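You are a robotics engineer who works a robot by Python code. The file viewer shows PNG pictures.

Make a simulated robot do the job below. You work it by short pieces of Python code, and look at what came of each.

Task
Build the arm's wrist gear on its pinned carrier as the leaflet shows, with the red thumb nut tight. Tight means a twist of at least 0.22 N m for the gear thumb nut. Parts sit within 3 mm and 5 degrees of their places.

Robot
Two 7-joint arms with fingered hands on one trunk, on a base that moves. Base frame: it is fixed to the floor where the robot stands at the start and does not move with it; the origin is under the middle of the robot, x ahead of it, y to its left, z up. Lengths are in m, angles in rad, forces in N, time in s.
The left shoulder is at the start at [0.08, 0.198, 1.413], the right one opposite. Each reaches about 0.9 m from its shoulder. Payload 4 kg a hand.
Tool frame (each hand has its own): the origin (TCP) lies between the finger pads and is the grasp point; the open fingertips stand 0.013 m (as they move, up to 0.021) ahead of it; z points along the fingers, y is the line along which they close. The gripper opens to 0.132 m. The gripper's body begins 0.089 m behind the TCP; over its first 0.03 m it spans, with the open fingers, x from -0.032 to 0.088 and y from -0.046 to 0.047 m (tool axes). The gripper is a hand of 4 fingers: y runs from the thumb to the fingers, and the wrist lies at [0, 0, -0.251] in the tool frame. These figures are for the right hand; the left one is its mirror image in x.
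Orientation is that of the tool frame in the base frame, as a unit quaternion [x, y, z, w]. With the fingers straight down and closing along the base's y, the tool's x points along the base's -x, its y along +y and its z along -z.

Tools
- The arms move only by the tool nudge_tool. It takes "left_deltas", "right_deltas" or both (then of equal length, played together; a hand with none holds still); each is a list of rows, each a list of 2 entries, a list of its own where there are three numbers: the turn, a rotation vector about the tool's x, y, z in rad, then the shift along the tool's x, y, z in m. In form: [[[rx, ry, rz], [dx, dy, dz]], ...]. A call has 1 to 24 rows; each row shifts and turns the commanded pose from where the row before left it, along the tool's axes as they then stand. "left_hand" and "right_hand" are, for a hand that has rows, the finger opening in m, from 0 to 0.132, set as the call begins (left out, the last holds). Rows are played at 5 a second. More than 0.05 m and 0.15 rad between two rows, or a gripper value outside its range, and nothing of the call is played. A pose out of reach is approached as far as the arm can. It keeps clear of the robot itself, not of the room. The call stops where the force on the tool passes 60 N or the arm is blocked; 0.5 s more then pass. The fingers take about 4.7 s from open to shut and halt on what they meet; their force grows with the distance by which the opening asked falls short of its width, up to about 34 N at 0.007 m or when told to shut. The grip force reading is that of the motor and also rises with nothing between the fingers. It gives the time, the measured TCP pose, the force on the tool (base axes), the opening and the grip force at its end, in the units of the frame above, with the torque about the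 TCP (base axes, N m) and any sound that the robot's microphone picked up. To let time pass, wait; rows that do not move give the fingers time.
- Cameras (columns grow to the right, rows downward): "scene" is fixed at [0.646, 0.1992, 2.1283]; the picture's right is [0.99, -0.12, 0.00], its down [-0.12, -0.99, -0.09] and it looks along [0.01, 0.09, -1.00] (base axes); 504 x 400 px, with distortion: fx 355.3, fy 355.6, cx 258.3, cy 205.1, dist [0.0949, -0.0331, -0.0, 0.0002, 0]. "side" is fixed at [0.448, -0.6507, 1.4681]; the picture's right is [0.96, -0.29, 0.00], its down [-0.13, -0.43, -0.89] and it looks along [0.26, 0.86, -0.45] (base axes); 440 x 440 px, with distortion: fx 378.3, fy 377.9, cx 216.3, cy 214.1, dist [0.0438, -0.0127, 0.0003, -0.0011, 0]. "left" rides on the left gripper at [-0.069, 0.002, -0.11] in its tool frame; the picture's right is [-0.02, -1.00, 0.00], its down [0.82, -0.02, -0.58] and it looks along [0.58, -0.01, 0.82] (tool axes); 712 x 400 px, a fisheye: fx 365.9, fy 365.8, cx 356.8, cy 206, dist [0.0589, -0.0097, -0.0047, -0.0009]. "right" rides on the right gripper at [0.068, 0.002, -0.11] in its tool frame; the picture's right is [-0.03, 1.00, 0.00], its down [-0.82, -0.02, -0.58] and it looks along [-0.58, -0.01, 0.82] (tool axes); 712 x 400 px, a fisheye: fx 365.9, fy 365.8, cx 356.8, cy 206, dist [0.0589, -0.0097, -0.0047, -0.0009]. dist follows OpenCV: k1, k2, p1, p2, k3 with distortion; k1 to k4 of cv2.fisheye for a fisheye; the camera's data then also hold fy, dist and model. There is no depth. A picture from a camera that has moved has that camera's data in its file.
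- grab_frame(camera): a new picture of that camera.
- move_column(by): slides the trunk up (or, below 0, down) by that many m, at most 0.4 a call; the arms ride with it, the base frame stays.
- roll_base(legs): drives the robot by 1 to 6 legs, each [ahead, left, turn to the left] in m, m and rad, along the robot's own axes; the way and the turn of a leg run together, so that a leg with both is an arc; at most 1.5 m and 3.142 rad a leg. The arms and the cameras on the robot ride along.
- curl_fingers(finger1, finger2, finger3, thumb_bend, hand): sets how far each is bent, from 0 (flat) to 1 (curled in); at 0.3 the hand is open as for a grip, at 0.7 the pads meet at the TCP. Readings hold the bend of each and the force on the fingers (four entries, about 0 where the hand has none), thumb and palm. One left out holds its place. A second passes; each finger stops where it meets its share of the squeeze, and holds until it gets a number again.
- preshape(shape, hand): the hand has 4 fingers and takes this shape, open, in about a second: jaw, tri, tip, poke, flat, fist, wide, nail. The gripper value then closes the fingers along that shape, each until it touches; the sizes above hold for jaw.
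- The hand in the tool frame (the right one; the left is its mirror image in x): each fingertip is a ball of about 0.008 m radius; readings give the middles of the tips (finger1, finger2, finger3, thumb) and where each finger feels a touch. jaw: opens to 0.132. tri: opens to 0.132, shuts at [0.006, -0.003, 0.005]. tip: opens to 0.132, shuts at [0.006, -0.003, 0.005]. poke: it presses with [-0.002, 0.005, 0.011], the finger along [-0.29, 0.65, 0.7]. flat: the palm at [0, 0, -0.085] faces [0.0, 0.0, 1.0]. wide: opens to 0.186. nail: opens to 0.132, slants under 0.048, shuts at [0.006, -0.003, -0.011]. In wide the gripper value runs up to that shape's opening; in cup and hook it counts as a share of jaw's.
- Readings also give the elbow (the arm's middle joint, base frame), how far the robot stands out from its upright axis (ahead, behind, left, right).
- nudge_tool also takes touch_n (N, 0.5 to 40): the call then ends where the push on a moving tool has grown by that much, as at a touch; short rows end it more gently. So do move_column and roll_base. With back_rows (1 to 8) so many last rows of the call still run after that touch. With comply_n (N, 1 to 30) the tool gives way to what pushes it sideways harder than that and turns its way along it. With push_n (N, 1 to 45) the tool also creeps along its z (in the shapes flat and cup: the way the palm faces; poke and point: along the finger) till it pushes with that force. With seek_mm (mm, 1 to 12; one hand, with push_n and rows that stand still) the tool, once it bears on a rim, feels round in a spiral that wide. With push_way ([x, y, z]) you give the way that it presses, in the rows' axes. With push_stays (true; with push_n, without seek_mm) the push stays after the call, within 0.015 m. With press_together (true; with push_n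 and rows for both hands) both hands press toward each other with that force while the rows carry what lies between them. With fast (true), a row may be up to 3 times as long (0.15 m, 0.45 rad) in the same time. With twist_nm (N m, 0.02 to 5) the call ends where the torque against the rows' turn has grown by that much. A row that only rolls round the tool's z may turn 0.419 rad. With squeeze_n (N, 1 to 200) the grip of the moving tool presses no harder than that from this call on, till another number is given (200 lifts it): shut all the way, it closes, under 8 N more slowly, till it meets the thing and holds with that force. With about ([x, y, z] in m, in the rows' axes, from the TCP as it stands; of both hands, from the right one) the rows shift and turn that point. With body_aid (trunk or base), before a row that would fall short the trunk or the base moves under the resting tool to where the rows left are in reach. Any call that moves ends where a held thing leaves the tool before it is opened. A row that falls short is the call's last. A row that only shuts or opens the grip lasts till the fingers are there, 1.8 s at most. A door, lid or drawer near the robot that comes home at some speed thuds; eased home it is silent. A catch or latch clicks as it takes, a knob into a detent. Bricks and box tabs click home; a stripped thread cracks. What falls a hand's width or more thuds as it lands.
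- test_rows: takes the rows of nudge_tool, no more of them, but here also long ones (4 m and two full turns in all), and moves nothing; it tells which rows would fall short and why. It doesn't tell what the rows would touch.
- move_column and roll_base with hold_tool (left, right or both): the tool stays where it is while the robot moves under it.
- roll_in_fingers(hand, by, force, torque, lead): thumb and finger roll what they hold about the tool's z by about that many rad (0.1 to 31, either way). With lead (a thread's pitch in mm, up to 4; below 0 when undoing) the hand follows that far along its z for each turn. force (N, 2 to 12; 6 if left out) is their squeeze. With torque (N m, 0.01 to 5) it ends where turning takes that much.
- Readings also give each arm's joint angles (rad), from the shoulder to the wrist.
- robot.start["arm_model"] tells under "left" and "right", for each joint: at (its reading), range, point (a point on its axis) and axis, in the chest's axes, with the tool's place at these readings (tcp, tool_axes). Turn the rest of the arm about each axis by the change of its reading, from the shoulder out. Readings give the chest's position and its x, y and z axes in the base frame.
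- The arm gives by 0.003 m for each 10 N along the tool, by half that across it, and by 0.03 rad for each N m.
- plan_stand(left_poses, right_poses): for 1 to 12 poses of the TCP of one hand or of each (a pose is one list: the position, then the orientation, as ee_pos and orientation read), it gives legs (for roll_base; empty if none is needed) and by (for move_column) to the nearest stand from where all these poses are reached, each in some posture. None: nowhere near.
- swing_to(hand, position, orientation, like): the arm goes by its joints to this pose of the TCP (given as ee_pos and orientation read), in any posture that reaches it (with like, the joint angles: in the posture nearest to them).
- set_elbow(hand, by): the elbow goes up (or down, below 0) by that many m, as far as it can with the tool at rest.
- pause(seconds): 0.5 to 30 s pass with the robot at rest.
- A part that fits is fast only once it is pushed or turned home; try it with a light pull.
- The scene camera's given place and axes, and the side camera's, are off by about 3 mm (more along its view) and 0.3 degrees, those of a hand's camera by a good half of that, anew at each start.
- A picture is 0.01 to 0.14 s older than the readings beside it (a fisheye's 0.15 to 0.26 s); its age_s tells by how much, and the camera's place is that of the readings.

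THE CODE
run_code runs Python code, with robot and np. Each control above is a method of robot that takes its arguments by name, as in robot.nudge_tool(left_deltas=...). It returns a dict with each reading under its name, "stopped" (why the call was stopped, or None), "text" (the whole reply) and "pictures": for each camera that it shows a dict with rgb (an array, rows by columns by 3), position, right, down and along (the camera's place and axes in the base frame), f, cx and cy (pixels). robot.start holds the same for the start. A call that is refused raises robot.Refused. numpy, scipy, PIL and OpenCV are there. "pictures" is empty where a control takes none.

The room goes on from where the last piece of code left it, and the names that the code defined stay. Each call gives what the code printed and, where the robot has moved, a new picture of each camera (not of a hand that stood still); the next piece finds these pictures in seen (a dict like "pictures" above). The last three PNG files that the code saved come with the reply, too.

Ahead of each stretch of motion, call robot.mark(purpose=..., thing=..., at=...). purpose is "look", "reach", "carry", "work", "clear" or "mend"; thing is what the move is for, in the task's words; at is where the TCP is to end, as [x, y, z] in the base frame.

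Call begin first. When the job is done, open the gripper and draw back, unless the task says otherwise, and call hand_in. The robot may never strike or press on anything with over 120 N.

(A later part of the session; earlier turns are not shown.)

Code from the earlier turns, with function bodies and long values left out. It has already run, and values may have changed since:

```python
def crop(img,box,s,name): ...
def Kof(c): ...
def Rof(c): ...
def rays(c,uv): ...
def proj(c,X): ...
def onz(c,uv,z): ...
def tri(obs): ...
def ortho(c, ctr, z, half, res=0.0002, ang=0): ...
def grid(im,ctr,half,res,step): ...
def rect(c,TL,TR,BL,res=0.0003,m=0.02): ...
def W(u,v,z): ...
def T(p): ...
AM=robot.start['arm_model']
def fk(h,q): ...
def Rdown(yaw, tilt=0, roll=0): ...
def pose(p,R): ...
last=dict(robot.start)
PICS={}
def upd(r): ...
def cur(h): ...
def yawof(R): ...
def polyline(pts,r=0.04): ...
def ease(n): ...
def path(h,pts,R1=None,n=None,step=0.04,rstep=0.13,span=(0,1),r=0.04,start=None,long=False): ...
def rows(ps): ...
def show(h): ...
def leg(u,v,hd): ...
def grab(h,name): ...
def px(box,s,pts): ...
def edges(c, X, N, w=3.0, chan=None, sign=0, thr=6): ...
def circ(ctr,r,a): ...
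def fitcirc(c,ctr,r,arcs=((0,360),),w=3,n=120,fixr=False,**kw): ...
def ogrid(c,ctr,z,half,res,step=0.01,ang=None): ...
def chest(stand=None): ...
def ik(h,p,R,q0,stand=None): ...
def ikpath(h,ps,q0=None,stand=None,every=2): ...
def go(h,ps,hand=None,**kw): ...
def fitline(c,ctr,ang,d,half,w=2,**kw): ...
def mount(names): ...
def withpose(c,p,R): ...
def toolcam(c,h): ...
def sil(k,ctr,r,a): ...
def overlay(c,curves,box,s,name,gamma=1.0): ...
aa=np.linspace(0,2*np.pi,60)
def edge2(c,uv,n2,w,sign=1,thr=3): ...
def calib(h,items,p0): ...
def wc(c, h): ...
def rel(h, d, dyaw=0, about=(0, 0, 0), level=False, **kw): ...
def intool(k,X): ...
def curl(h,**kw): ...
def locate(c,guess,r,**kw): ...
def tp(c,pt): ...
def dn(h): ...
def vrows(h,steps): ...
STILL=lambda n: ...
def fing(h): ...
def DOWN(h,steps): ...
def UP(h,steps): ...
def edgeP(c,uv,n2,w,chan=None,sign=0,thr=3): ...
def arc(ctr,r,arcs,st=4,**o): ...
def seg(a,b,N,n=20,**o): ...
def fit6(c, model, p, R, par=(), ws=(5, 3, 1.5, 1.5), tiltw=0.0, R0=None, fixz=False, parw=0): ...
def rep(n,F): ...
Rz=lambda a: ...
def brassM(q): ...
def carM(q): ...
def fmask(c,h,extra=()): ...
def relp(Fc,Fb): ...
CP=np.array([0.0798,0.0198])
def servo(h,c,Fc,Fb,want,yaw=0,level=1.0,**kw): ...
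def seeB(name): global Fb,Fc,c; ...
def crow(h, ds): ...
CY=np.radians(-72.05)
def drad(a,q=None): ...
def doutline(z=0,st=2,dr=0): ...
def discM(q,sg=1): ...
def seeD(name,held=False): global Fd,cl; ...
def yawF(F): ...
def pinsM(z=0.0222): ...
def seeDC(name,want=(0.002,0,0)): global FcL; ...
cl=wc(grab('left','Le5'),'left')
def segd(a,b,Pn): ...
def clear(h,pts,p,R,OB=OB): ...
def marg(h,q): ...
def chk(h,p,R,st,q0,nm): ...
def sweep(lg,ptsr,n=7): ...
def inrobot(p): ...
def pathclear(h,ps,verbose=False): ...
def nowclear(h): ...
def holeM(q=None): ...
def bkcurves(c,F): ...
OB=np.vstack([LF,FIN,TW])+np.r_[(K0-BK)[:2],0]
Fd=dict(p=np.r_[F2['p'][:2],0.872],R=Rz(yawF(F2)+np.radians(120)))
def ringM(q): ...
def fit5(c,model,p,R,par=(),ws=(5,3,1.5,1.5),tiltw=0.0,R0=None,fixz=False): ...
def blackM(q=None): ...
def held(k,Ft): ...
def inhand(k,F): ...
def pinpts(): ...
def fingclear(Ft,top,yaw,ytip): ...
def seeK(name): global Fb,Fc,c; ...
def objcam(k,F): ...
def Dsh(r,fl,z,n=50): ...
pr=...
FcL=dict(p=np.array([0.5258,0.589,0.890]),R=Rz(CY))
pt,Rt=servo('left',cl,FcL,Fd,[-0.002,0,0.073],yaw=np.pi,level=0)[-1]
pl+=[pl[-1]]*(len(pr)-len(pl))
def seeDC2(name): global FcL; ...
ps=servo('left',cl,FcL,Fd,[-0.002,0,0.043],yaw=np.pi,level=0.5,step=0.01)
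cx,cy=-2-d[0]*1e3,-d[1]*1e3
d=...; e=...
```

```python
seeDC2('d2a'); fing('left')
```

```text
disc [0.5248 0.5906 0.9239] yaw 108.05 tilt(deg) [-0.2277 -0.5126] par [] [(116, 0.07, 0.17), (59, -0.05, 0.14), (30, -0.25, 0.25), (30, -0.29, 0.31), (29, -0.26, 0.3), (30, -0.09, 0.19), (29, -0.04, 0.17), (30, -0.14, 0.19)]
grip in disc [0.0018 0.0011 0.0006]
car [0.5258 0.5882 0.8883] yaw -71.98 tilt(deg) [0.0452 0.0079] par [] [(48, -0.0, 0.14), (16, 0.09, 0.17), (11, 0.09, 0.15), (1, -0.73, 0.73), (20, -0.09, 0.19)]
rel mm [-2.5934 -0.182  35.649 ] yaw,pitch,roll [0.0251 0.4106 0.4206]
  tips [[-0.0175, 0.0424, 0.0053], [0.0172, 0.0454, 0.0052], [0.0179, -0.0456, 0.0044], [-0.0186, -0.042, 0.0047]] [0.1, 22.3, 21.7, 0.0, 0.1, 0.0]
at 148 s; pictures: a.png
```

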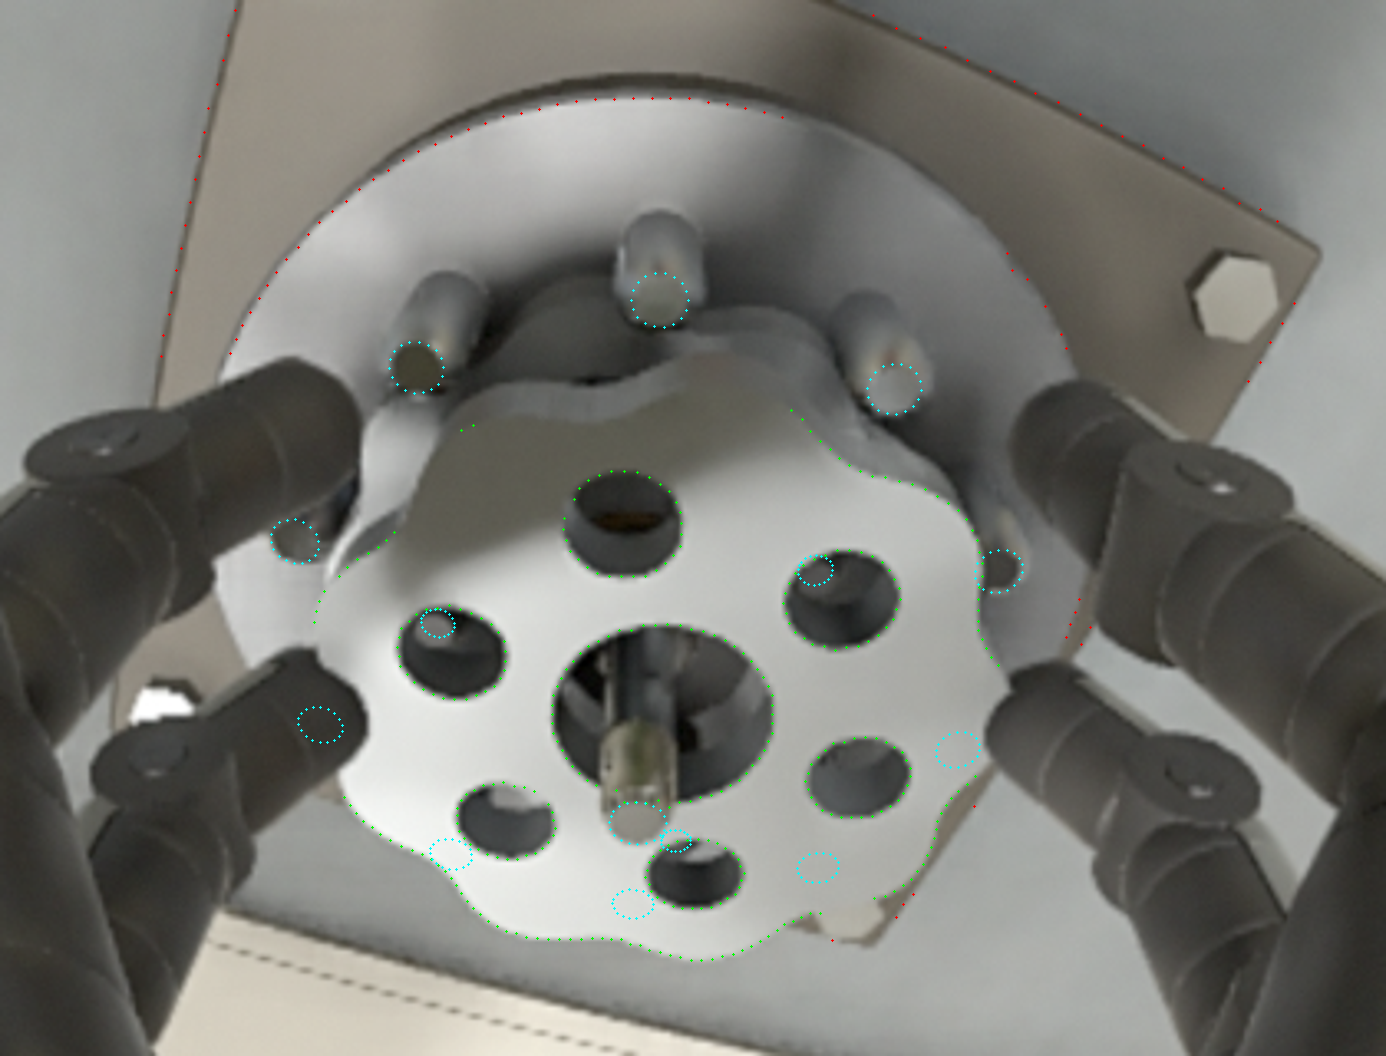

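```python
tw=np.array([FcL['R'].inv().apply(cl['tcp'][0]+cl['tcp'][1].apply(t)-FcL['p']) for t in cl['tips']])
print((tw*1e3).round(1), np.hypot(tw[:,0],tw[:,1])*1e3, np.degrees(np.arctan2(tw[:,1],tw[:,0])))
p,R=cur('left')
robot.mark(purpose='carry',thing='second lobed disc',at=list(map(float,p+[0,0,-0.012])))
r=go('left',crow('left',[(0.55,0.15,-1.0)]+[(0,0,-1.3)]*7),touch_n=2.2); fing('left')
seeDC2('d2b')
```

```text
[[ 47.5 -20.5  35.7]
 [ 38.7  13.2  35.8]
 [-47.3 -16.7  37. ]
 [-31.6 -49.9  36.7]] [51.7294 40.8347 50.1644 59.0933] [ -23.3803   18.807  -160.5115 -122.376 ]
left t 149.7 stop None p [0.5096 0.5819 0.9206] uv [0.6603 0.4029] yaw -142.30 zax [-0.0038  0.005  -1.    ] w 0.0698 g 0.0 F [-0.7, 0.2, -3.4] M [-0.03, 0.07, 0.02] q [-0.182, -0.654, 1.173, 1.25, 0.78, -2.211, -0.463]
   left_touch : [None, [0.019, 0.0403, 0.005], [0.0182, -0.04, 0.0056], None]
   left joints allow a turn about the tool's z of : [2.793, -3.491]
   stops so far : 2, the hardest at 62 N
  tips [[-0.0175, 0.0424, 0.0053], [0.0172, 0.0454, 0.0052], [0.0179, -0.0456, 0.0044], [-0.0186, -0.042, 0.0047]] [0.0, 22.3, 21.7, 0.0, 0.1, 0.0]
disc [0.5252 0.591  0.9148] yaw 108.13 tilt(deg) [-0.1196 -0.4436] par [] [(126, 0.04, 0.19), (55, -0.06, 0.17), (30, -0.29, 0.29), (30, -0.23, 0.23), (30, -0.22, 0.24), (28, -0.15, 0.2), (30, -0.01, 0.12), (18, 0.02, 0.17)]
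grip in disc [0.0018 0.0011 0.0005]
car [0.5254 0.5896 0.8894] yaw -72.10 tilt(deg) [0.0585 0.0686] par [] [(53, 0.08, 0.17), (16, -0.29, 0.5), (17, 0.08, 0.19), (8, -0.3, 0.3), (21, -0.37, 0.39)]
rel mm [-1.4252  0.2017 25.4702] yaw,pitch,roll [0.23   0.4328 0.3269]
at 150 s; pictures: scene, left, side, a.png
```

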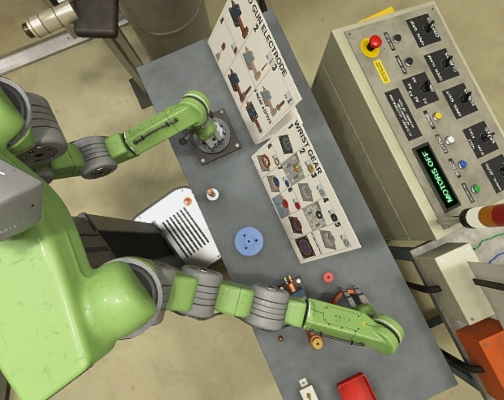

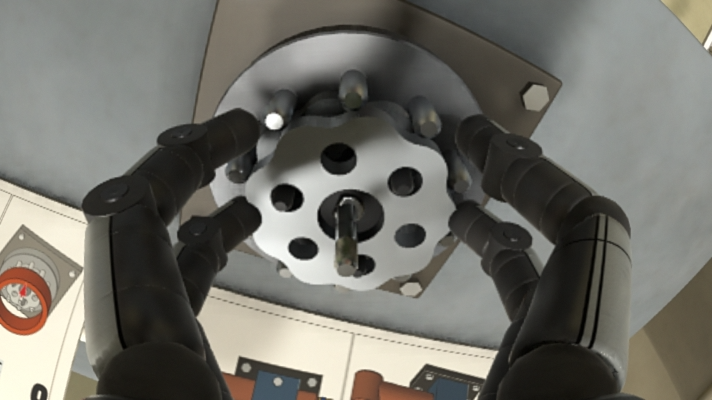

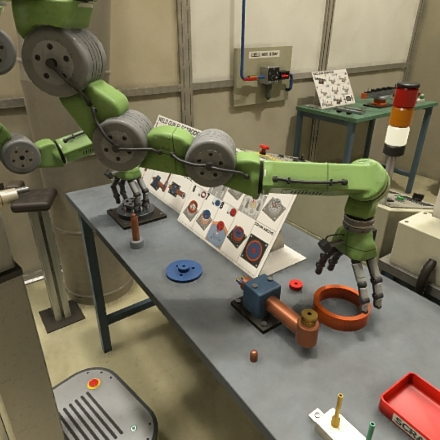

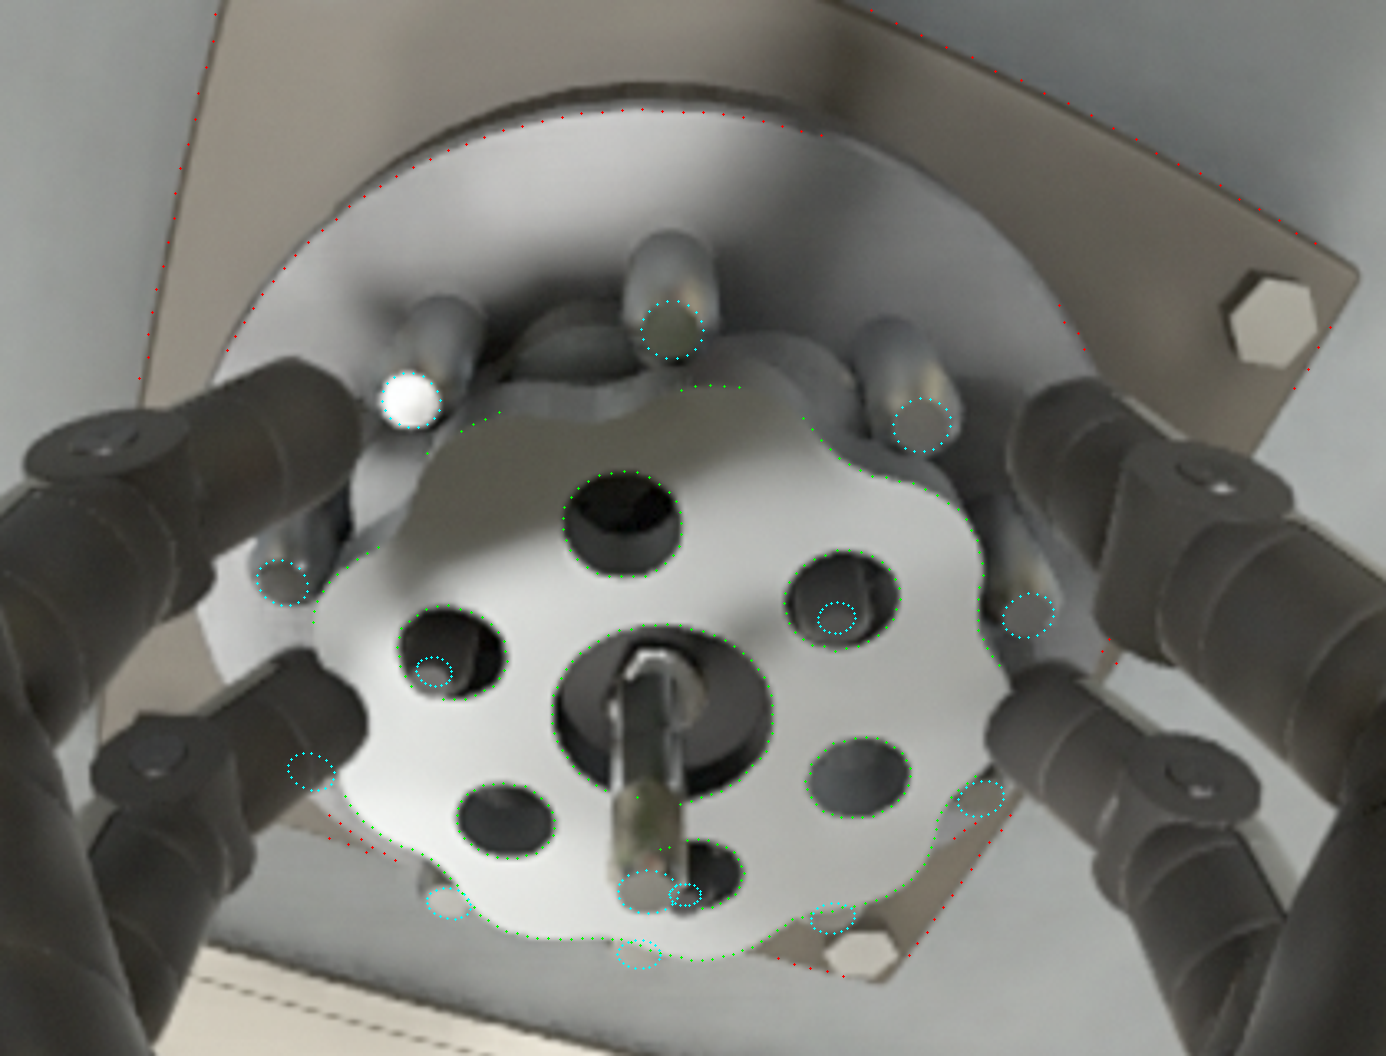

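```python
p,R=cur('left')
robot.mark(purpose='carry',thing='second lobed disc',at=list(map(float,p+[0,0,-0.005])))
r=go('left',crow('left',[(-0.25,0,-1.0)]+[(0,0,-1.0)]*4),touch_n=2.0); fing('left')
seeDC2('d2c')
```

```text
left t 151.3 stop None p [0.5091 0.5822 0.9151] uv [0.6599 0.4033] yaw -142.30 zax [-0.0051  0.0025 -1.    ] w 0.0699 g 0.1 F [-0.8, -0.2, -2.7] M [-0.05, 0.04, 0.0] q [-0.178, -0.649, 1.159, 1.25, 0.77, -2.194, -0.478]
   left_touch : [None, [0.0193, 0.0415, 0.0056], [0.0181, -0.0398, 0.0046], None]
   left joints allow a turn about the tool's z of : [2.793, -3.665]
   stops so far : 2, the hardest at 62 N
  tips [[-0.0175, 0.0424, 0.0053], [0.0172, 0.0454, 0.0052], [0.0179, -0.0456, 0.0044], [-0.0186, -0.042, 0.0047]] [0.3, 22.7, 21.6, 0.0, 0.0, 0.0]
disc [0.5249 0.5916 0.9101] yaw 108.15 tilt(deg) [-0.096  -0.4936] par [] [(124, 0.03, 0.19), (57, -0.01, 0.17), (30, -0.33, 0.33), (25, -0.31, 0.31), (29, -0.21, 0.21), (27, -0.14, 0.23), (30, -0.02, 0.12), (19, 0.08, 0.19)]
grip in disc [0.0018 0.001  0.0004]
car [0.5256 0.5893 0.8886] yaw -71.91 tilt(deg) [0.1112 0.0909] par [] [(56, 0.16, 0.21), (15, -0.15, 0.37), (17, 0.03, 0.24), (9, -0.34, 0.34), (21, -0.37, 0.39)]
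rel mm [-2.3411 -0.0731 21.4881] yaw,pitch,roll [0.0633 0.4913 0.3784]
at 151 s; pictures: scene, left, side, a.png
```

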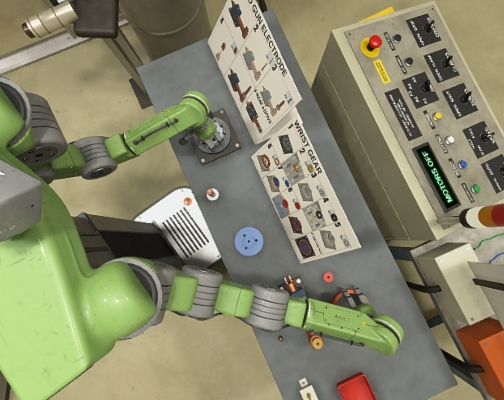

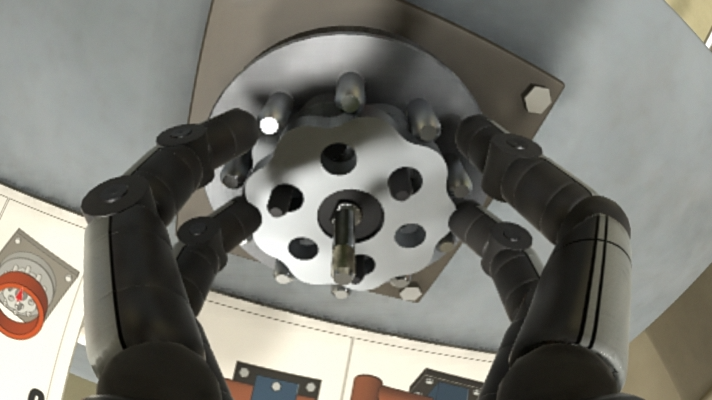

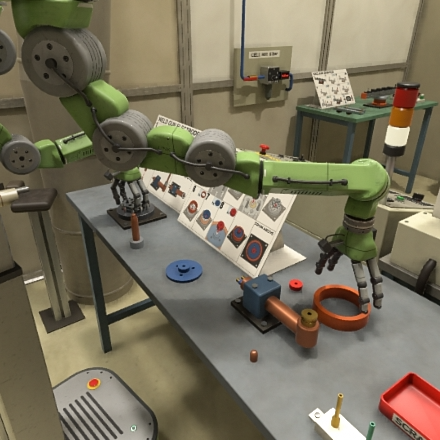

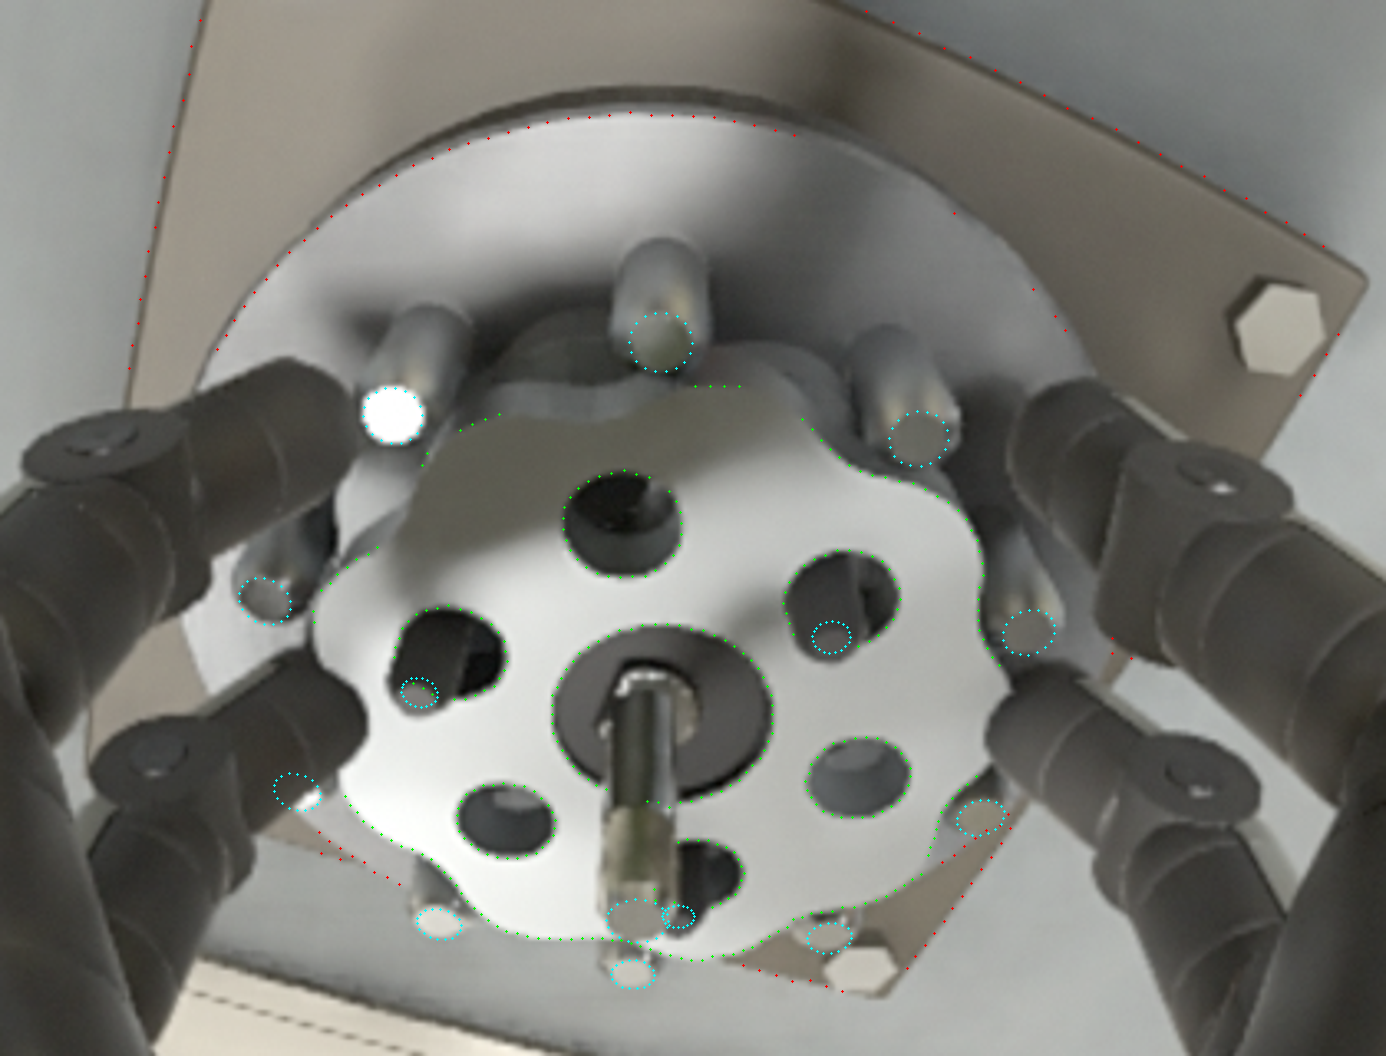

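```python
p,R=cur('left')
robot.mark(purpose='clear',thing='second lobed disc',at=list(map(float,p+[0,0,-0.0015])))
r=go('left',crow('left',[(0,0,-0.8)]*2)+STILL(8),hand=0.086,touch_n=3.0); fing('left')
seeDC2('d2d')
```

```text
left t 157.6 stop None p [0.5096 0.5818 0.9141] uv [0.6603 0.4028] yaw -142.30 zax [-0.0045  0.0069 -1.    ] w 0.0863 g 0.0 F [1.0, -0.4, -0.5] M [0.02, -0.01, -0.03] q [-0.18, -0.648, 1.155, 1.248, 0.764, -2.189, -0.48]
   left_mean force : [-0.29, -0.22, -0.08]
   left_touch : [None, [0.025, 0.0495, 0.0065], None, None]
   right_mean force : [0.15, 0.17, 0.19]
   left joints allow a turn about the tool's z of : [2.618, -3.665]
   stops so far : 2, the hardest at 62 N
  tips [[-0.0179, 0.0503, 0.0043], [0.018, 0.0508, 0.0063], [0.0184, -0.0501, 0.0052], [-0.0179, -0.0518, 0.0055]] [0.1, 0.6, 0.0, 0.0, 0.1, 0.0]
disc [0.5257 0.5915 0.9087] yaw 107.95 tilt(deg) [0.1865 0.0792] par [] [(149, 0.04, 0.19), (53, -0.09, 0.11), (30, -0.18, 0.23), (24, -0.29, 0.31), (27, -0.2, 0.25), (23, -0.15, 0.17), (30, -0.2, 0.21), (18, -0.1, 0.21)]
grip in disc [0.0013 0.0011 0.0002]
car [0.5264 0.5893 0.8889] yaw -72.01 tilt(deg) [0.0964 0.0932] par [] [(70, 0.07, 0.33), (14, -0.05, 0.21), (19, 0.04, 0.21), (12, -0.47, 0.47), (21, -0.24, 0.28)]
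rel mm [-2.2878 -0.0515 19.796 ] yaw,pitch,roll [-0.0318  0.0412 -0.0813]
at 158 s; pictures: scene, left, side, a.png
```

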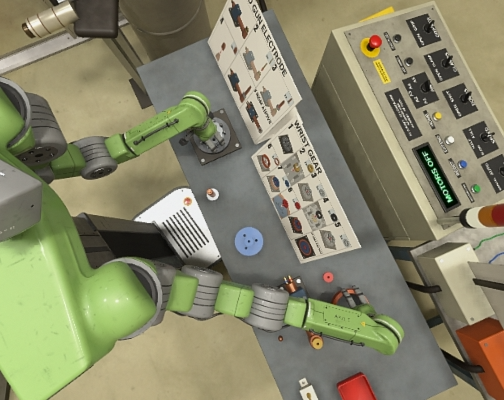

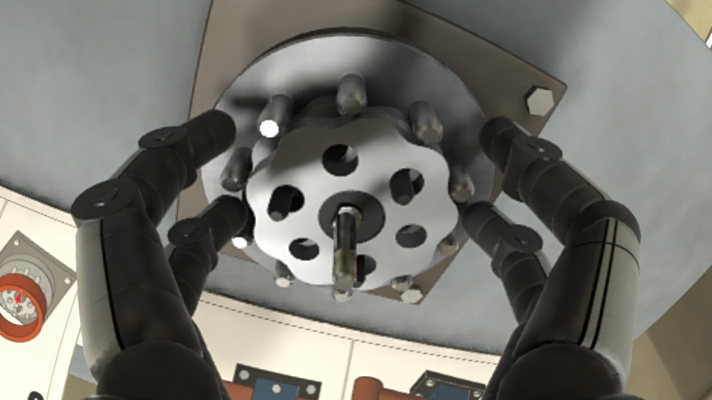

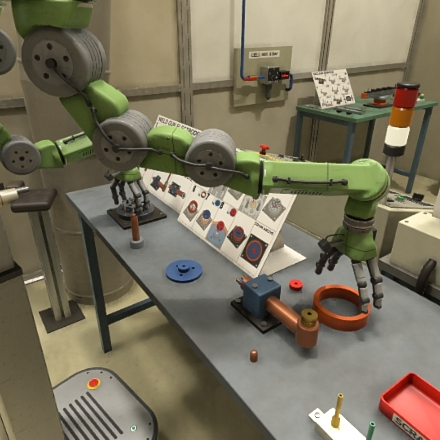

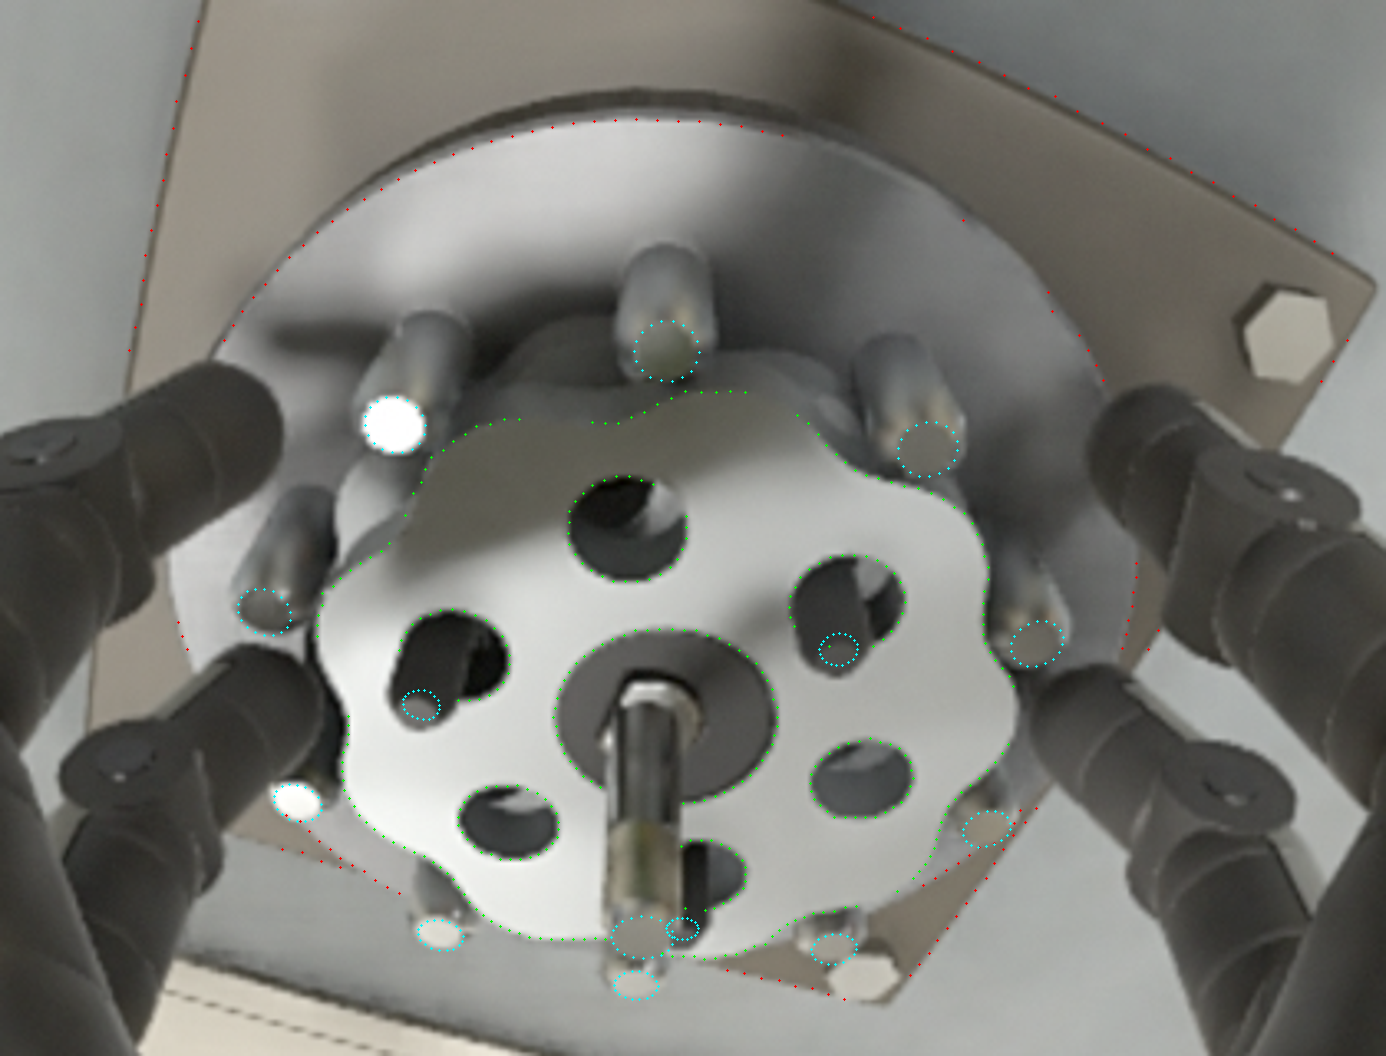

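```python
c=wc(grab('right','ring0'),'right')
Fr=fit5(fmask(c,'right'),ringM,np.array([0.929,-0.065,0.891]),Rz(0),par=[.063,.0511],ws=(7,5,3,2,1.5),tiltw=1000,R0=Rz(0),fixz=True); rep('ring',Fr)
overlay(c,[Fr['e']],(0,0,712,400),2,'a.png',0.8)
print(OB)
print({k:last[k] for k in last if 'chest' in k or 'elbow' in k})
```

```text
ring [ 0.9292 -0.0651  0.891 ] yaw -0.00 tilt(deg) [0.0058 0.0112] par [63.4453 51.9054] [(97, -0.03, 0.15), (117, 0.01, 0.19)]
[[0.6625 0.4993 0.8718]
 [0.6674 0.5008 0.8806]
 [0.6722 0.5022 0.8895]
 ...
 [1.1847 0.2121 1.32  ]
 [1.1847 0.2121 1.34  ]
 [1.1847 0.2121 1.36  ]]
{'left_elbow': [0.2164, 0.4778, 1.1449], 'right_elbow': [0.6413, 0.04, 1.2357], 'chest position': [0.2381, 0.2636, 1.4095], 'chest axes': [[0.8699, 0.4932, -0.0017], [-0.4932, 0.8699, 0.0015], [0.0022, -0.0005, 1.0]]}
at 158 s; pictures: a.png
```

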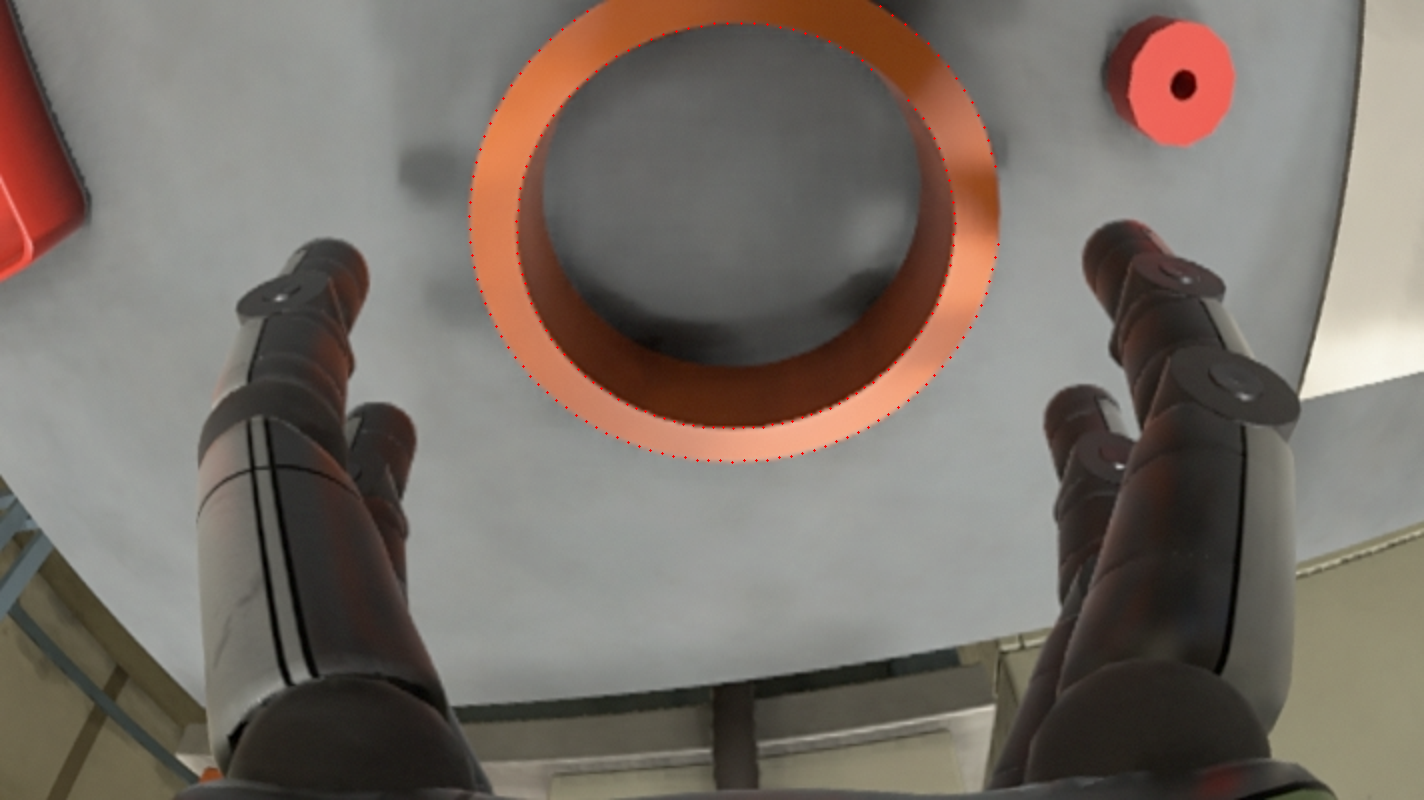

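```python
p,R=cur('left')
park=W(0.60,0.63,1.0)
ps=path('left',[p+[0,0,0.082],park],R,r=0.03,step=0.035)
print(len(ps)-1,[ (T(a[0])).round(3).tolist() for a in ps[:8]])
pathclear('left',ps)
print(robot.test_rows(left_deltas=rows(ps))['text'])
robot.mark(purpose='clear',thing='second lobed disc',at=list(map(float,park)))
r=go('left',ps); fing('left'); fing('right')
```

```text
11 [[0.66, 0.403, 0.914], [0.66, 0.403, 0.925], [0.66, 0.403, 0.949], [0.659, 0.406, 0.982], [0.652, 0.433, 0.997], [0.644, 0.466, 0.997], [0.635, 0.498, 0.998], [0.626, 0.531, 0.998]]
q [ 0.53 -0.53  1.29  1.2   1.03 -2.57 -0.93] err 0.0 {'up': 0.451, 'fore': 0.235, 'wr': 0.199, 'hand': 0.17, 'cam': 0.243, 'fing': 0.113}
every row is in reach
left fingertips at the last pose, as now bent (base frame): [[0.401, 0.729, 0.993], [0.43, 0.751, 0.992], [0.368, 0.832, 0.993], [0.339, 0.81, 0.994]]
left t 159.8 stop stopped in row 7 (left hand): the arm was blocked (arm near the robot's body); the commanded pose is now the measured one p [0.4769 0.635  0.9977] uv [0.645  0.4633] yaw -142.30 zax [-0.0025  0.0012 -1.    ] w 0.0851 g 0.1 F [0.6, -0.5, 0.6] M [0.03, -0.02, 0.02] q [0.023, -0.757, 1.393, 1.3, 0.998, -2.517, -0.456]
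   left joints allow a turn about the tool's z of : [2.793, -3.491]
   stops so far : 3, the hardest at 62 N
   stopped in row 7 (left hand) : the arm was blocked (arm near the robot's body); the commanded pose is now the measured one
  tips [[-0.0179, 0.0503, 0.0043], [0.0177, 0.0512, 0.0045], [0.0184, -0.0501, 0.0052], [-0.0179, -0.0518, 0.0055]] [0.0, 0.1, 0.1, 0.0, 0.0, 0.1]
  tips [[0.0187, 0.074, 0.0047], [-0.0183, 0.0737, 0.0055], [-0.0177, -0.0743, 0.0043], [0.0178, -0.0743, 0.0049]] [0.0, 0.1, 0.0, 0.0, 0.0, 0.1]
at 160 s; pictures: scene, left, side
```

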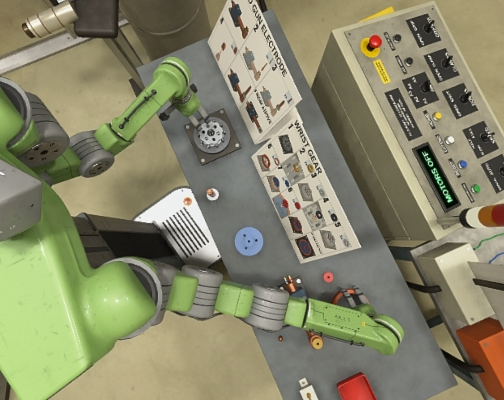

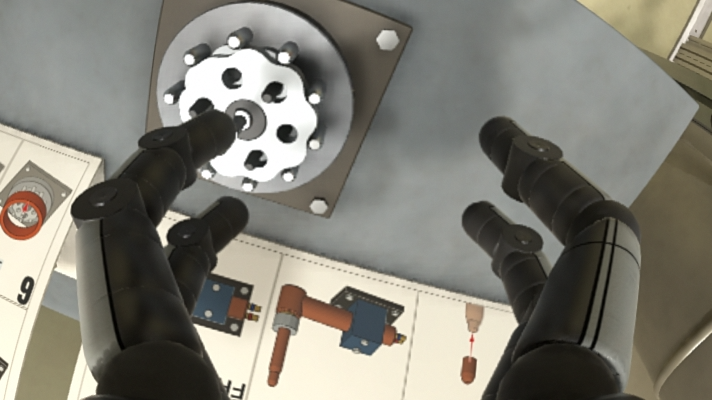

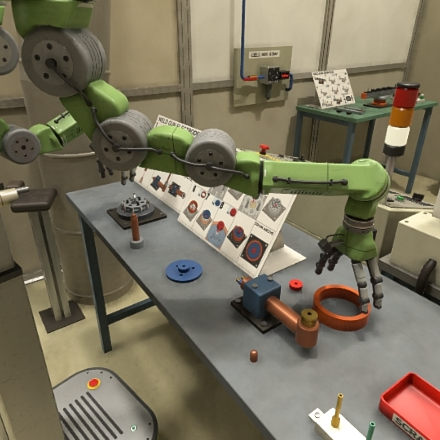

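```python
print(np.array(AM['left']['range']).round(2).T)
print(last['text'][:2500])
cp,cm=chest(); 
for h in('left','right'):
    pts=fk(h,last[h+'_joint angles'])[0]; print(h,pts.round(3))
print([ (k,T(v['tcp'][0]).round(3).tolist(),round(np.degrees(yawof(v['tcp'][1])),1)) for k,v in PICS.items() if 'tcp' in v])
```

```text
[[-1.87 -1.15 -0.45  0.03 -2.86 -2.86 -3.  ]
 [ 1.87  2.16  1.66  2.57  2.86  2.86  3.  ]]
t: 159.8
left_ee_pos: [0.4769, 0.635, 0.9977]
left_orientation: [0.946, 0.323, -0.001, -0.001]
left_ft_force: [0.6, -0.5, 0.6]
left_ft_torque: [0.03, -0.02, 0.02]
left_width: 0.0851
left_grip_force: 0.1
left_shape: jaw
left_bend: [0.44, 0.44, 0.44, 0.44]
left_finger forces: [0.0, 0.1, 0.1, 0.0, 0.0, 0.1]
left_fingertips: [[-0.0179, 0.0503, 0.0043], [0.0177, 0.0512, 0.0045], [0.0184, -0.0501, 0.0052], [-0.0179, -0.0518, 0.0055]]
left_joint angles: [0.023, -0.757, 1.393, 1.3, 0.998, -2.517, -0.456]
left_elbow: [0.2175, 0.4829, 1.1733]
right_ee_pos: [0.9318, -0.0681, 0.9389]
right_orientation: [-0.067, 0.998, 0.002, 0.001]
right_ft_force: [-0.4, 0.3, 0.1]
right_ft_torque: [0.0, -0.02, -0.03]
right_width: 0.1316
right_grip_force: 0.1
right_shape: nail
right_bend: [0.3, 0.3, 0.3, 0.3]
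right_finger forces: [0.0, 0.1, 0.0, 0.0, 0.0, 0.1]
right_fingertips: [[0.0187, 0.074, 0.0047], [-0.0183, 0.0737, 0.0055], [-0.0177, -0.0743, 0.0043], [0.0178, -0.0743, 0.0049]]
right_joint angles: [0.88, 0.567, 0.606, 0.375, 2.548, 1.88, 0.471]
right_elbow: [0.6429, 0.0382, 1.236]
left joints allow a turn about the tool's z of: [2.793, -3.491]
trunk travel left (down, up): [-0.818, 0.022]
robot x, y, heading: [0.2342, 0.2627, 0.516]
stands out: [0.497, 0.275, 0.279, 0.72]
chest position: [0.2385, 0.263, 1.4087]
chest axes: [[0.8699, 0.4933, -0.0017], [-0.4933, 0.8699, 0.0019], [0.0024, -0.0008, 1.0]]
stops so far: 3, the hardest at 62 N
stopped in row 7 (left hand): the arm was blocked (arm near the robot's body); the commanded pose is now the measured one
left [[ 0.078  0.197  0.1  ]
 [ 0.078  0.197  0.   ]
 [-0.037  0.195 -0.122]
 [ 0.092  0.198 -0.235]
 [ 0.196  0.2   -0.234]
 [ 0.39   0.204 -0.16 ]
 [ 0.39   0.204 -0.23 ]]
right [[ 0.078 -0.198  0.1  ]
 [ 0.078 -0.198  0.   ]
 [ 0.136 -0.267 -0.141]
 [ 0.244 -0.397 -0.173]
 [ 0.305 -0.472 -0.211]
 [ 0.438 -0.632 -0.216]
 [ 0.438 -0.632 -0.286]]
[('R0', [0.751, 0.029, 1.065], np.float64(17.5)), ('L0', [0.691, 0.397, 1.016], np.float64(17.5)), ('R1', [0.753, 0.033, 1.065], np.float64(17.5)), ('L1', [0.693, 0.399, 1.014], np.float64(17.5)), ('Rb0', [0.602, -0.204, 0.926], np.float64(-96.9)), ('Rb1', [0.602, -0.203, 0.926], np.float64(-96.9)), ('L2', [0.693, 0.399, 1.014], np.float64(17.5)), ('Rb2', [0.592, -0.29, 0.914], np.float64(-100.0)), ('Rb3', [0.592, -0.29, 0.915], np.float64(-100.0)), ('Rb4', [0.586, -0.294, 0.886], np.float64(-102.6)), ('Rb5', [0.589, -0.295, 0.875], np.float64(-102.6)), ('Rb6', [0.586, -0.298, 0.876], np.float64(-102.5)), ('Rb7', [0.587, -0.297, 0.878], np.float64(-102.5)), ('Rb8', [0.587, -0.297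, 0.877], np.float64(-102.5)), ('Rb9', [0.616, -0.269, 0.902], np.float64(-105.2)), ('Rb10', [0.616, -0.268, 0.87], np.float64(-105.2)), ('Rb11', [0.617, -0.268, 0.863], np.float64(-105.2)), ('Rb12', [0.616, -0.269, 0.864], np.float64(-105.2)), ('Rb13', [0.623, -0.278, 0.863], np.float64(-105.5)), ('Rb14', [0.622, -0.277, 0.901], np.float64(-105.6)), ('Rc0', [0.676, 0.38, 0.969], np.float64(108.3)), ('Ld0', [0.729, 0.648, 0.953], np.float64(6.0)), ('Rc1', [0.679, 0.383, 0.953], np.float64(107.3)), ('Rc2', [0.677, 0.383, 0.917], np.float64(107.3)), ('Rc3', [0.677, 0.383, 0.906], np.float64(107.2)), ('Rc4', [0.677, 0.383, 0.905], np.float64(107.3)), ('Ld1', [0.729, 0.648, 0.953], np.float64(5.8)), ('Ld2', [0.713, 0.605, 0.892], np.float64(-65.3)), ('Ld3', [0.713, 0.606, 0.873], np.float64(-65.3)), ('Ld4', [0.713, 0.605, 0.874], np.float64(-65.3)), ('Ld5', [0.713, 0.605, 0.874], np.float64(-65.3)), ('Ld6', [0.717, 0.611, 0.875], np.float64(-59.0)), ('Ld7', [0.715, 0.611, 0.875], np.float64(-58.5)), ('Ld8', [0.716, 0.611, 0.894], np.float64(-58.5)), ('Le0', [0.66, 0.406, 0.969], np.float64(178.3)), ('Le1', [0.661, 0.408, 0.935], np.float64(178.9)), ('Le2', [0.662, 0.407, 0.93], np.float64(178.9)), ('Le3', [0.66, 0.407, 0.921], np.float64(179.0)), ('Le4', [0.661, 0.408, 0.914], np.float64(178.9)), ('Le5', [0.66, 0.406, 0.972], np.float64(179.0)), ('Lb0', [0.714, -0.131, 1.024], np.float64(172.8)), ('Rk0', [0.946, -0.432, 1.018], np.float64(22.6)), ('Rk1', [0.992, -0.154, 0.913], np.float64(6.9)), ('Rk2', [1.001, -0.131, 0.876], np.float64(4.6)), ('Rk3', [1.002, -0.129, 0.863], np.float64(4.5)), ('Rk4', [1.003, -0.129, 0.865], np.float64(4.7)), ('Rk5', [1.001, -0.13, 0.888], np.float64(4.6)), ('Lb1', [0.713, -0.127, 1.025], np.float64(172.7)), ('Lf0', [0.994, -0.275, 0.904], np.float64(164.6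)), ('Rk6', [0.962, -0.519, 0.997], np.float64(4.6)), ('Lf1', [0.992, -0.273, 0.879], np.float64(165.1)), ('Lf2', [0.993, -0.271, 0.875], np.float64(164.9)), ('Lf3', [0.993, -0.272, 0.875], np.float64(165.1)), ('Lf4', [0.993, -0.272, 0.894], np.float64(164.6)), ('Lf5', [0.729, 0.004, 1.019], np.float64(-132.5)), ('Lf6', [0.625, 0.442, 1.017], np.float64(-145.5)), ('Rk7', [0.704, -0.113, 1.0], np.float64(-8.3)), ('Rl0', [0.66, 0.413, 0.967], np.float64(-11.9)), ('Rl1', [0.659, 0.416, 0.954], np.float64(-16.1)), ('Rl2', [0.66, 0.418, 0.918], np.float64(-16.2)), ('Rl3', [0.661, 0.418, 0.913], np.float64(-15.9)), ('Rl4', [0.661, 0.418, 0.911], np.float64(-16.0)), ('Rl5', [0.661, 0.418, 0.909], np.float64(-16.1)), ('Rl6', [0.66, 0.419, 0.909], np.float64(-16.1)), ('Lf7', [0.701, 0.609, 0.973], np.float64(-142.8)), ('Lg0', [0.659, 0.4, 0.968], np.float64(-142.2)), ('Lg1', [0.66, 0.402, 0.938], np.float64(-142.2)), ('Lg2', [0.659, 0.402, 0.929], np.float64(-142.3)), ('d2a', [0.659, 0.402, 0.929], np.float64(-142.3)), ('d2b', [0.66, 0.403, 0.921], np.float64(-142.3)), ('d2c', [0.66, 0.403, 0.915], np.float64(-142.3)), ('d2d', [0.66, 0.403, 0.914], np.float64(-142.3)), ('ring0', [0.868, -0.343, 0.939], np.float64(7.7))]
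at 160 s; pictures: none, as the robot has not moved
```

```python
p,R=cur('left')
park=W(0.70,0.615,0.973)
ps=path('left',[W(0.675,0.50,0.985),park],R,r=0.03,step=0.035)
pathclear('left',ps)
print(robot.test_rows(left_deltas=rows(ps))['text'])
robot.mark(purpose='clear',thing='second lobed disc',at=list(map(float,park)))
r=go('left',ps)
```

```text
q [ 0.35 -0.18  1.06  1.    0.92 -2.41 -0.86] err 0.0 {'up': 0.407, 'fore': 0.305, 'wr': 0.272, 'hand': 0.246, 'cam': 0.31, 'fing': 0.191}
every row is in reach
left fingertips at the last pose, as now bent (base frame): [[0.501, 0.745, 0.967], [0.529, 0.767, 0.967], [0.467, 0.848, 0.967], [0.438, 0.826, 0.967]]
left t 162.1 stop None p [0.4842 0.7954 0.9711] uv [0.6999 0.6142] yaw -142.30 zax [-0.0019 -0.0006 -1.    ] w 0.0851 g 0.0 F [0.3, 0.7, 0.0] M [0.04, 0.02, -0.03] q [0.347, -0.201, 1.091, 0.983, 0.904, -2.389, -0.873]
   left joints allow a turn about the tool's z of : [2.443, -4.014]
   stops so far : 3, the hardest at 62 N
at 162 s; pictures: scene, left, side
```

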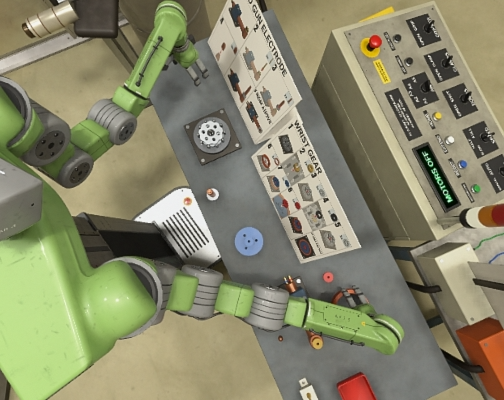

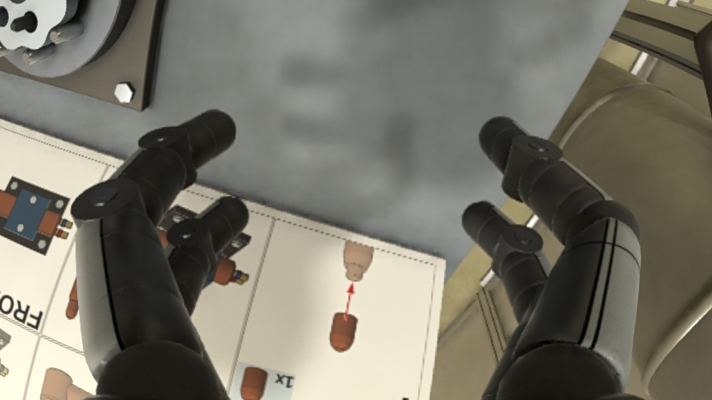

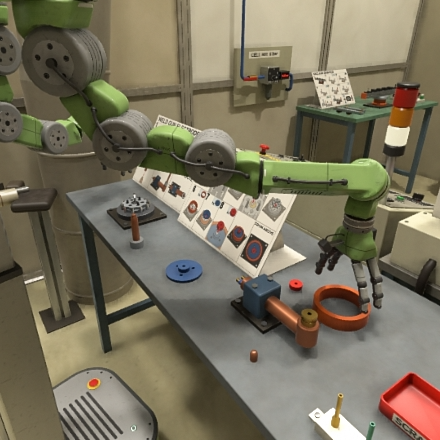

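```python
RP=[.063,.0515]
def seeR(name,p=None,R=None,tiltw=300,ws=(7,5,3,2,1.5),R0=None):
    global c,Fr
    c=wc(grab('right',name),'right')
    if p is None: p,R=Fr['p'],Fr['R']
    Fr=fit5(fmask(c,'right'),lambda q:ringM(RP),p,R,ws=ws,tiltw=tiltw,R0=R0 if R0 is not None else R); rep('ring',Fr)
    pt,Rt=c['tcp']; print('ring in tool mm',(Rt.inv().apply(Fr['p']-pt)*1e3).round(2),'axis in tool',np.degrees(Rt.inv().apply(Fr['R'].apply([0,0,-1.]))[:2]).round(2))
seeR('ring1',R=None,R0=Rz(0))
p,R=cur('right'); pt,Rt=c['tcp']
tg=p+(Fr['p']+[0,0,0.022]-pt); R1=Rdown(yawof(R))
ps=path('right',[tg],R1,step=0.02); pathclear('right',ps)
print(tg,np.degrees((R1*R.inv()).as_rotvec()))
ps2=path('right',[tg+[0,0,-0.03]],R1,step=0.02); pathclear('right',ps2)
print(robot.test_rows(right_deltas=rows(ps2))['text'])
```

```text
ring [ 0.9287 -0.0655  0.8927] yaw -0.00 tilt(deg) [0.0615 0.0725] par [] [(99, 0.0, 0.17), (118, -0.0, 0.12)]
ring in tool mm [ 2.33  2.21 47.2 ] axis in tool [ 0.16 -0.33]
q [0.88 0.59 0.53 0.38 2.58 1.8  0.52] err 0.0 {'up': 0.246, 'fore': 0.152, 'wr': 0.151, 'hand': 0.152, 'cam': 0.18, 'fing': 0.116}
[ 0.9289 -0.0655  0.9146] [-0.2363  0.099  -0.0002]
q [0.88 0.66 0.39 0.35 2.63 1.68 0.57] err 0.0 {'up': 0.239, 'fore': 0.144, 'wr': 0.148, 'hand': 0.152, 'cam': 0.175, 'fing': 0.118}
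every row is in reach
right fingertips at the last pose, as now bent (base frame): [[0.9, 0.007, 0.88], [0.936, 0.012, 0.879], [0.955, -0.135, 0.88], [0.92, -0.139, 0.879]]
at 162 s; pictures: scene, side
```

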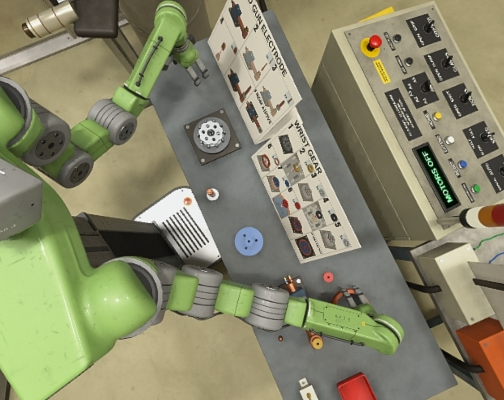

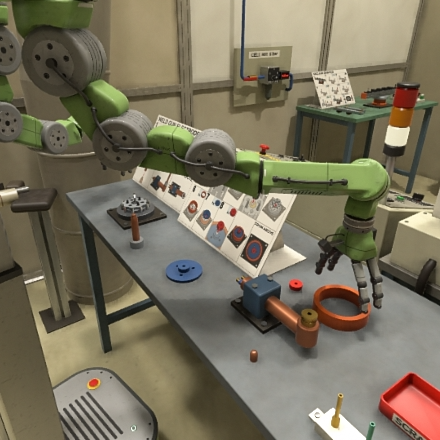

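```python
p,R=cur('right')
end=np.r_[tg[:2],0.8865]
robot.mark(purpose='reach',thing='orange ring',at=list(map(float,end)))
ps=path('right',[tg+[0,0,0.005],end],R1,step=0.006,r=0.005,span=(0,0.4))
r=go('right',ps,touch_n=3); fing('right')
seeR('ring2',R0=Rz(0))
overlay(c,[Fr['e']],(0,0,712,400),2,'a.png',0.8)
```

```text
right t 165.6 stop None p [ 0.9278 -0.0635  0.8876] uv [ 0.8664 -0.338 ] yaw 7.68 zax [ 0.0017  0.0041 -1.    ] w 0.1316 g 0.0 F [0.7, -0.3, 0.0] M [-0.02, -0.02, 0.0] q [0.876, 0.628, 0.421, 0.375, 2.627, 1.709, 0.555]
   right joints allow a turn about the tool's z of : [2.443, -3.491]
   stops so far : 3, the hardest at 62 N
  tips [[0.0187, 0.074, 0.0047], [-0.0183, 0.0737, 0.0055], [-0.0177, -0.0743, 0.0043], [0.0178, -0.0743, 0.0049]] [0.0, 0.0, 0.0, 0.0, 0.1, 0.0]
ring [ 0.9285 -0.0628  0.8942] yaw -0.00 tilt(deg) [0.1217 0.1881] par [] [(84, 0.12, 0.31), (116, -0.06, 0.17)]
ring in tool mm [ 0.19 -0.17 -6.32] axis in tool [ 0.25 -0.46]
at 166 s; pictures: scene, right, side, a.png
```

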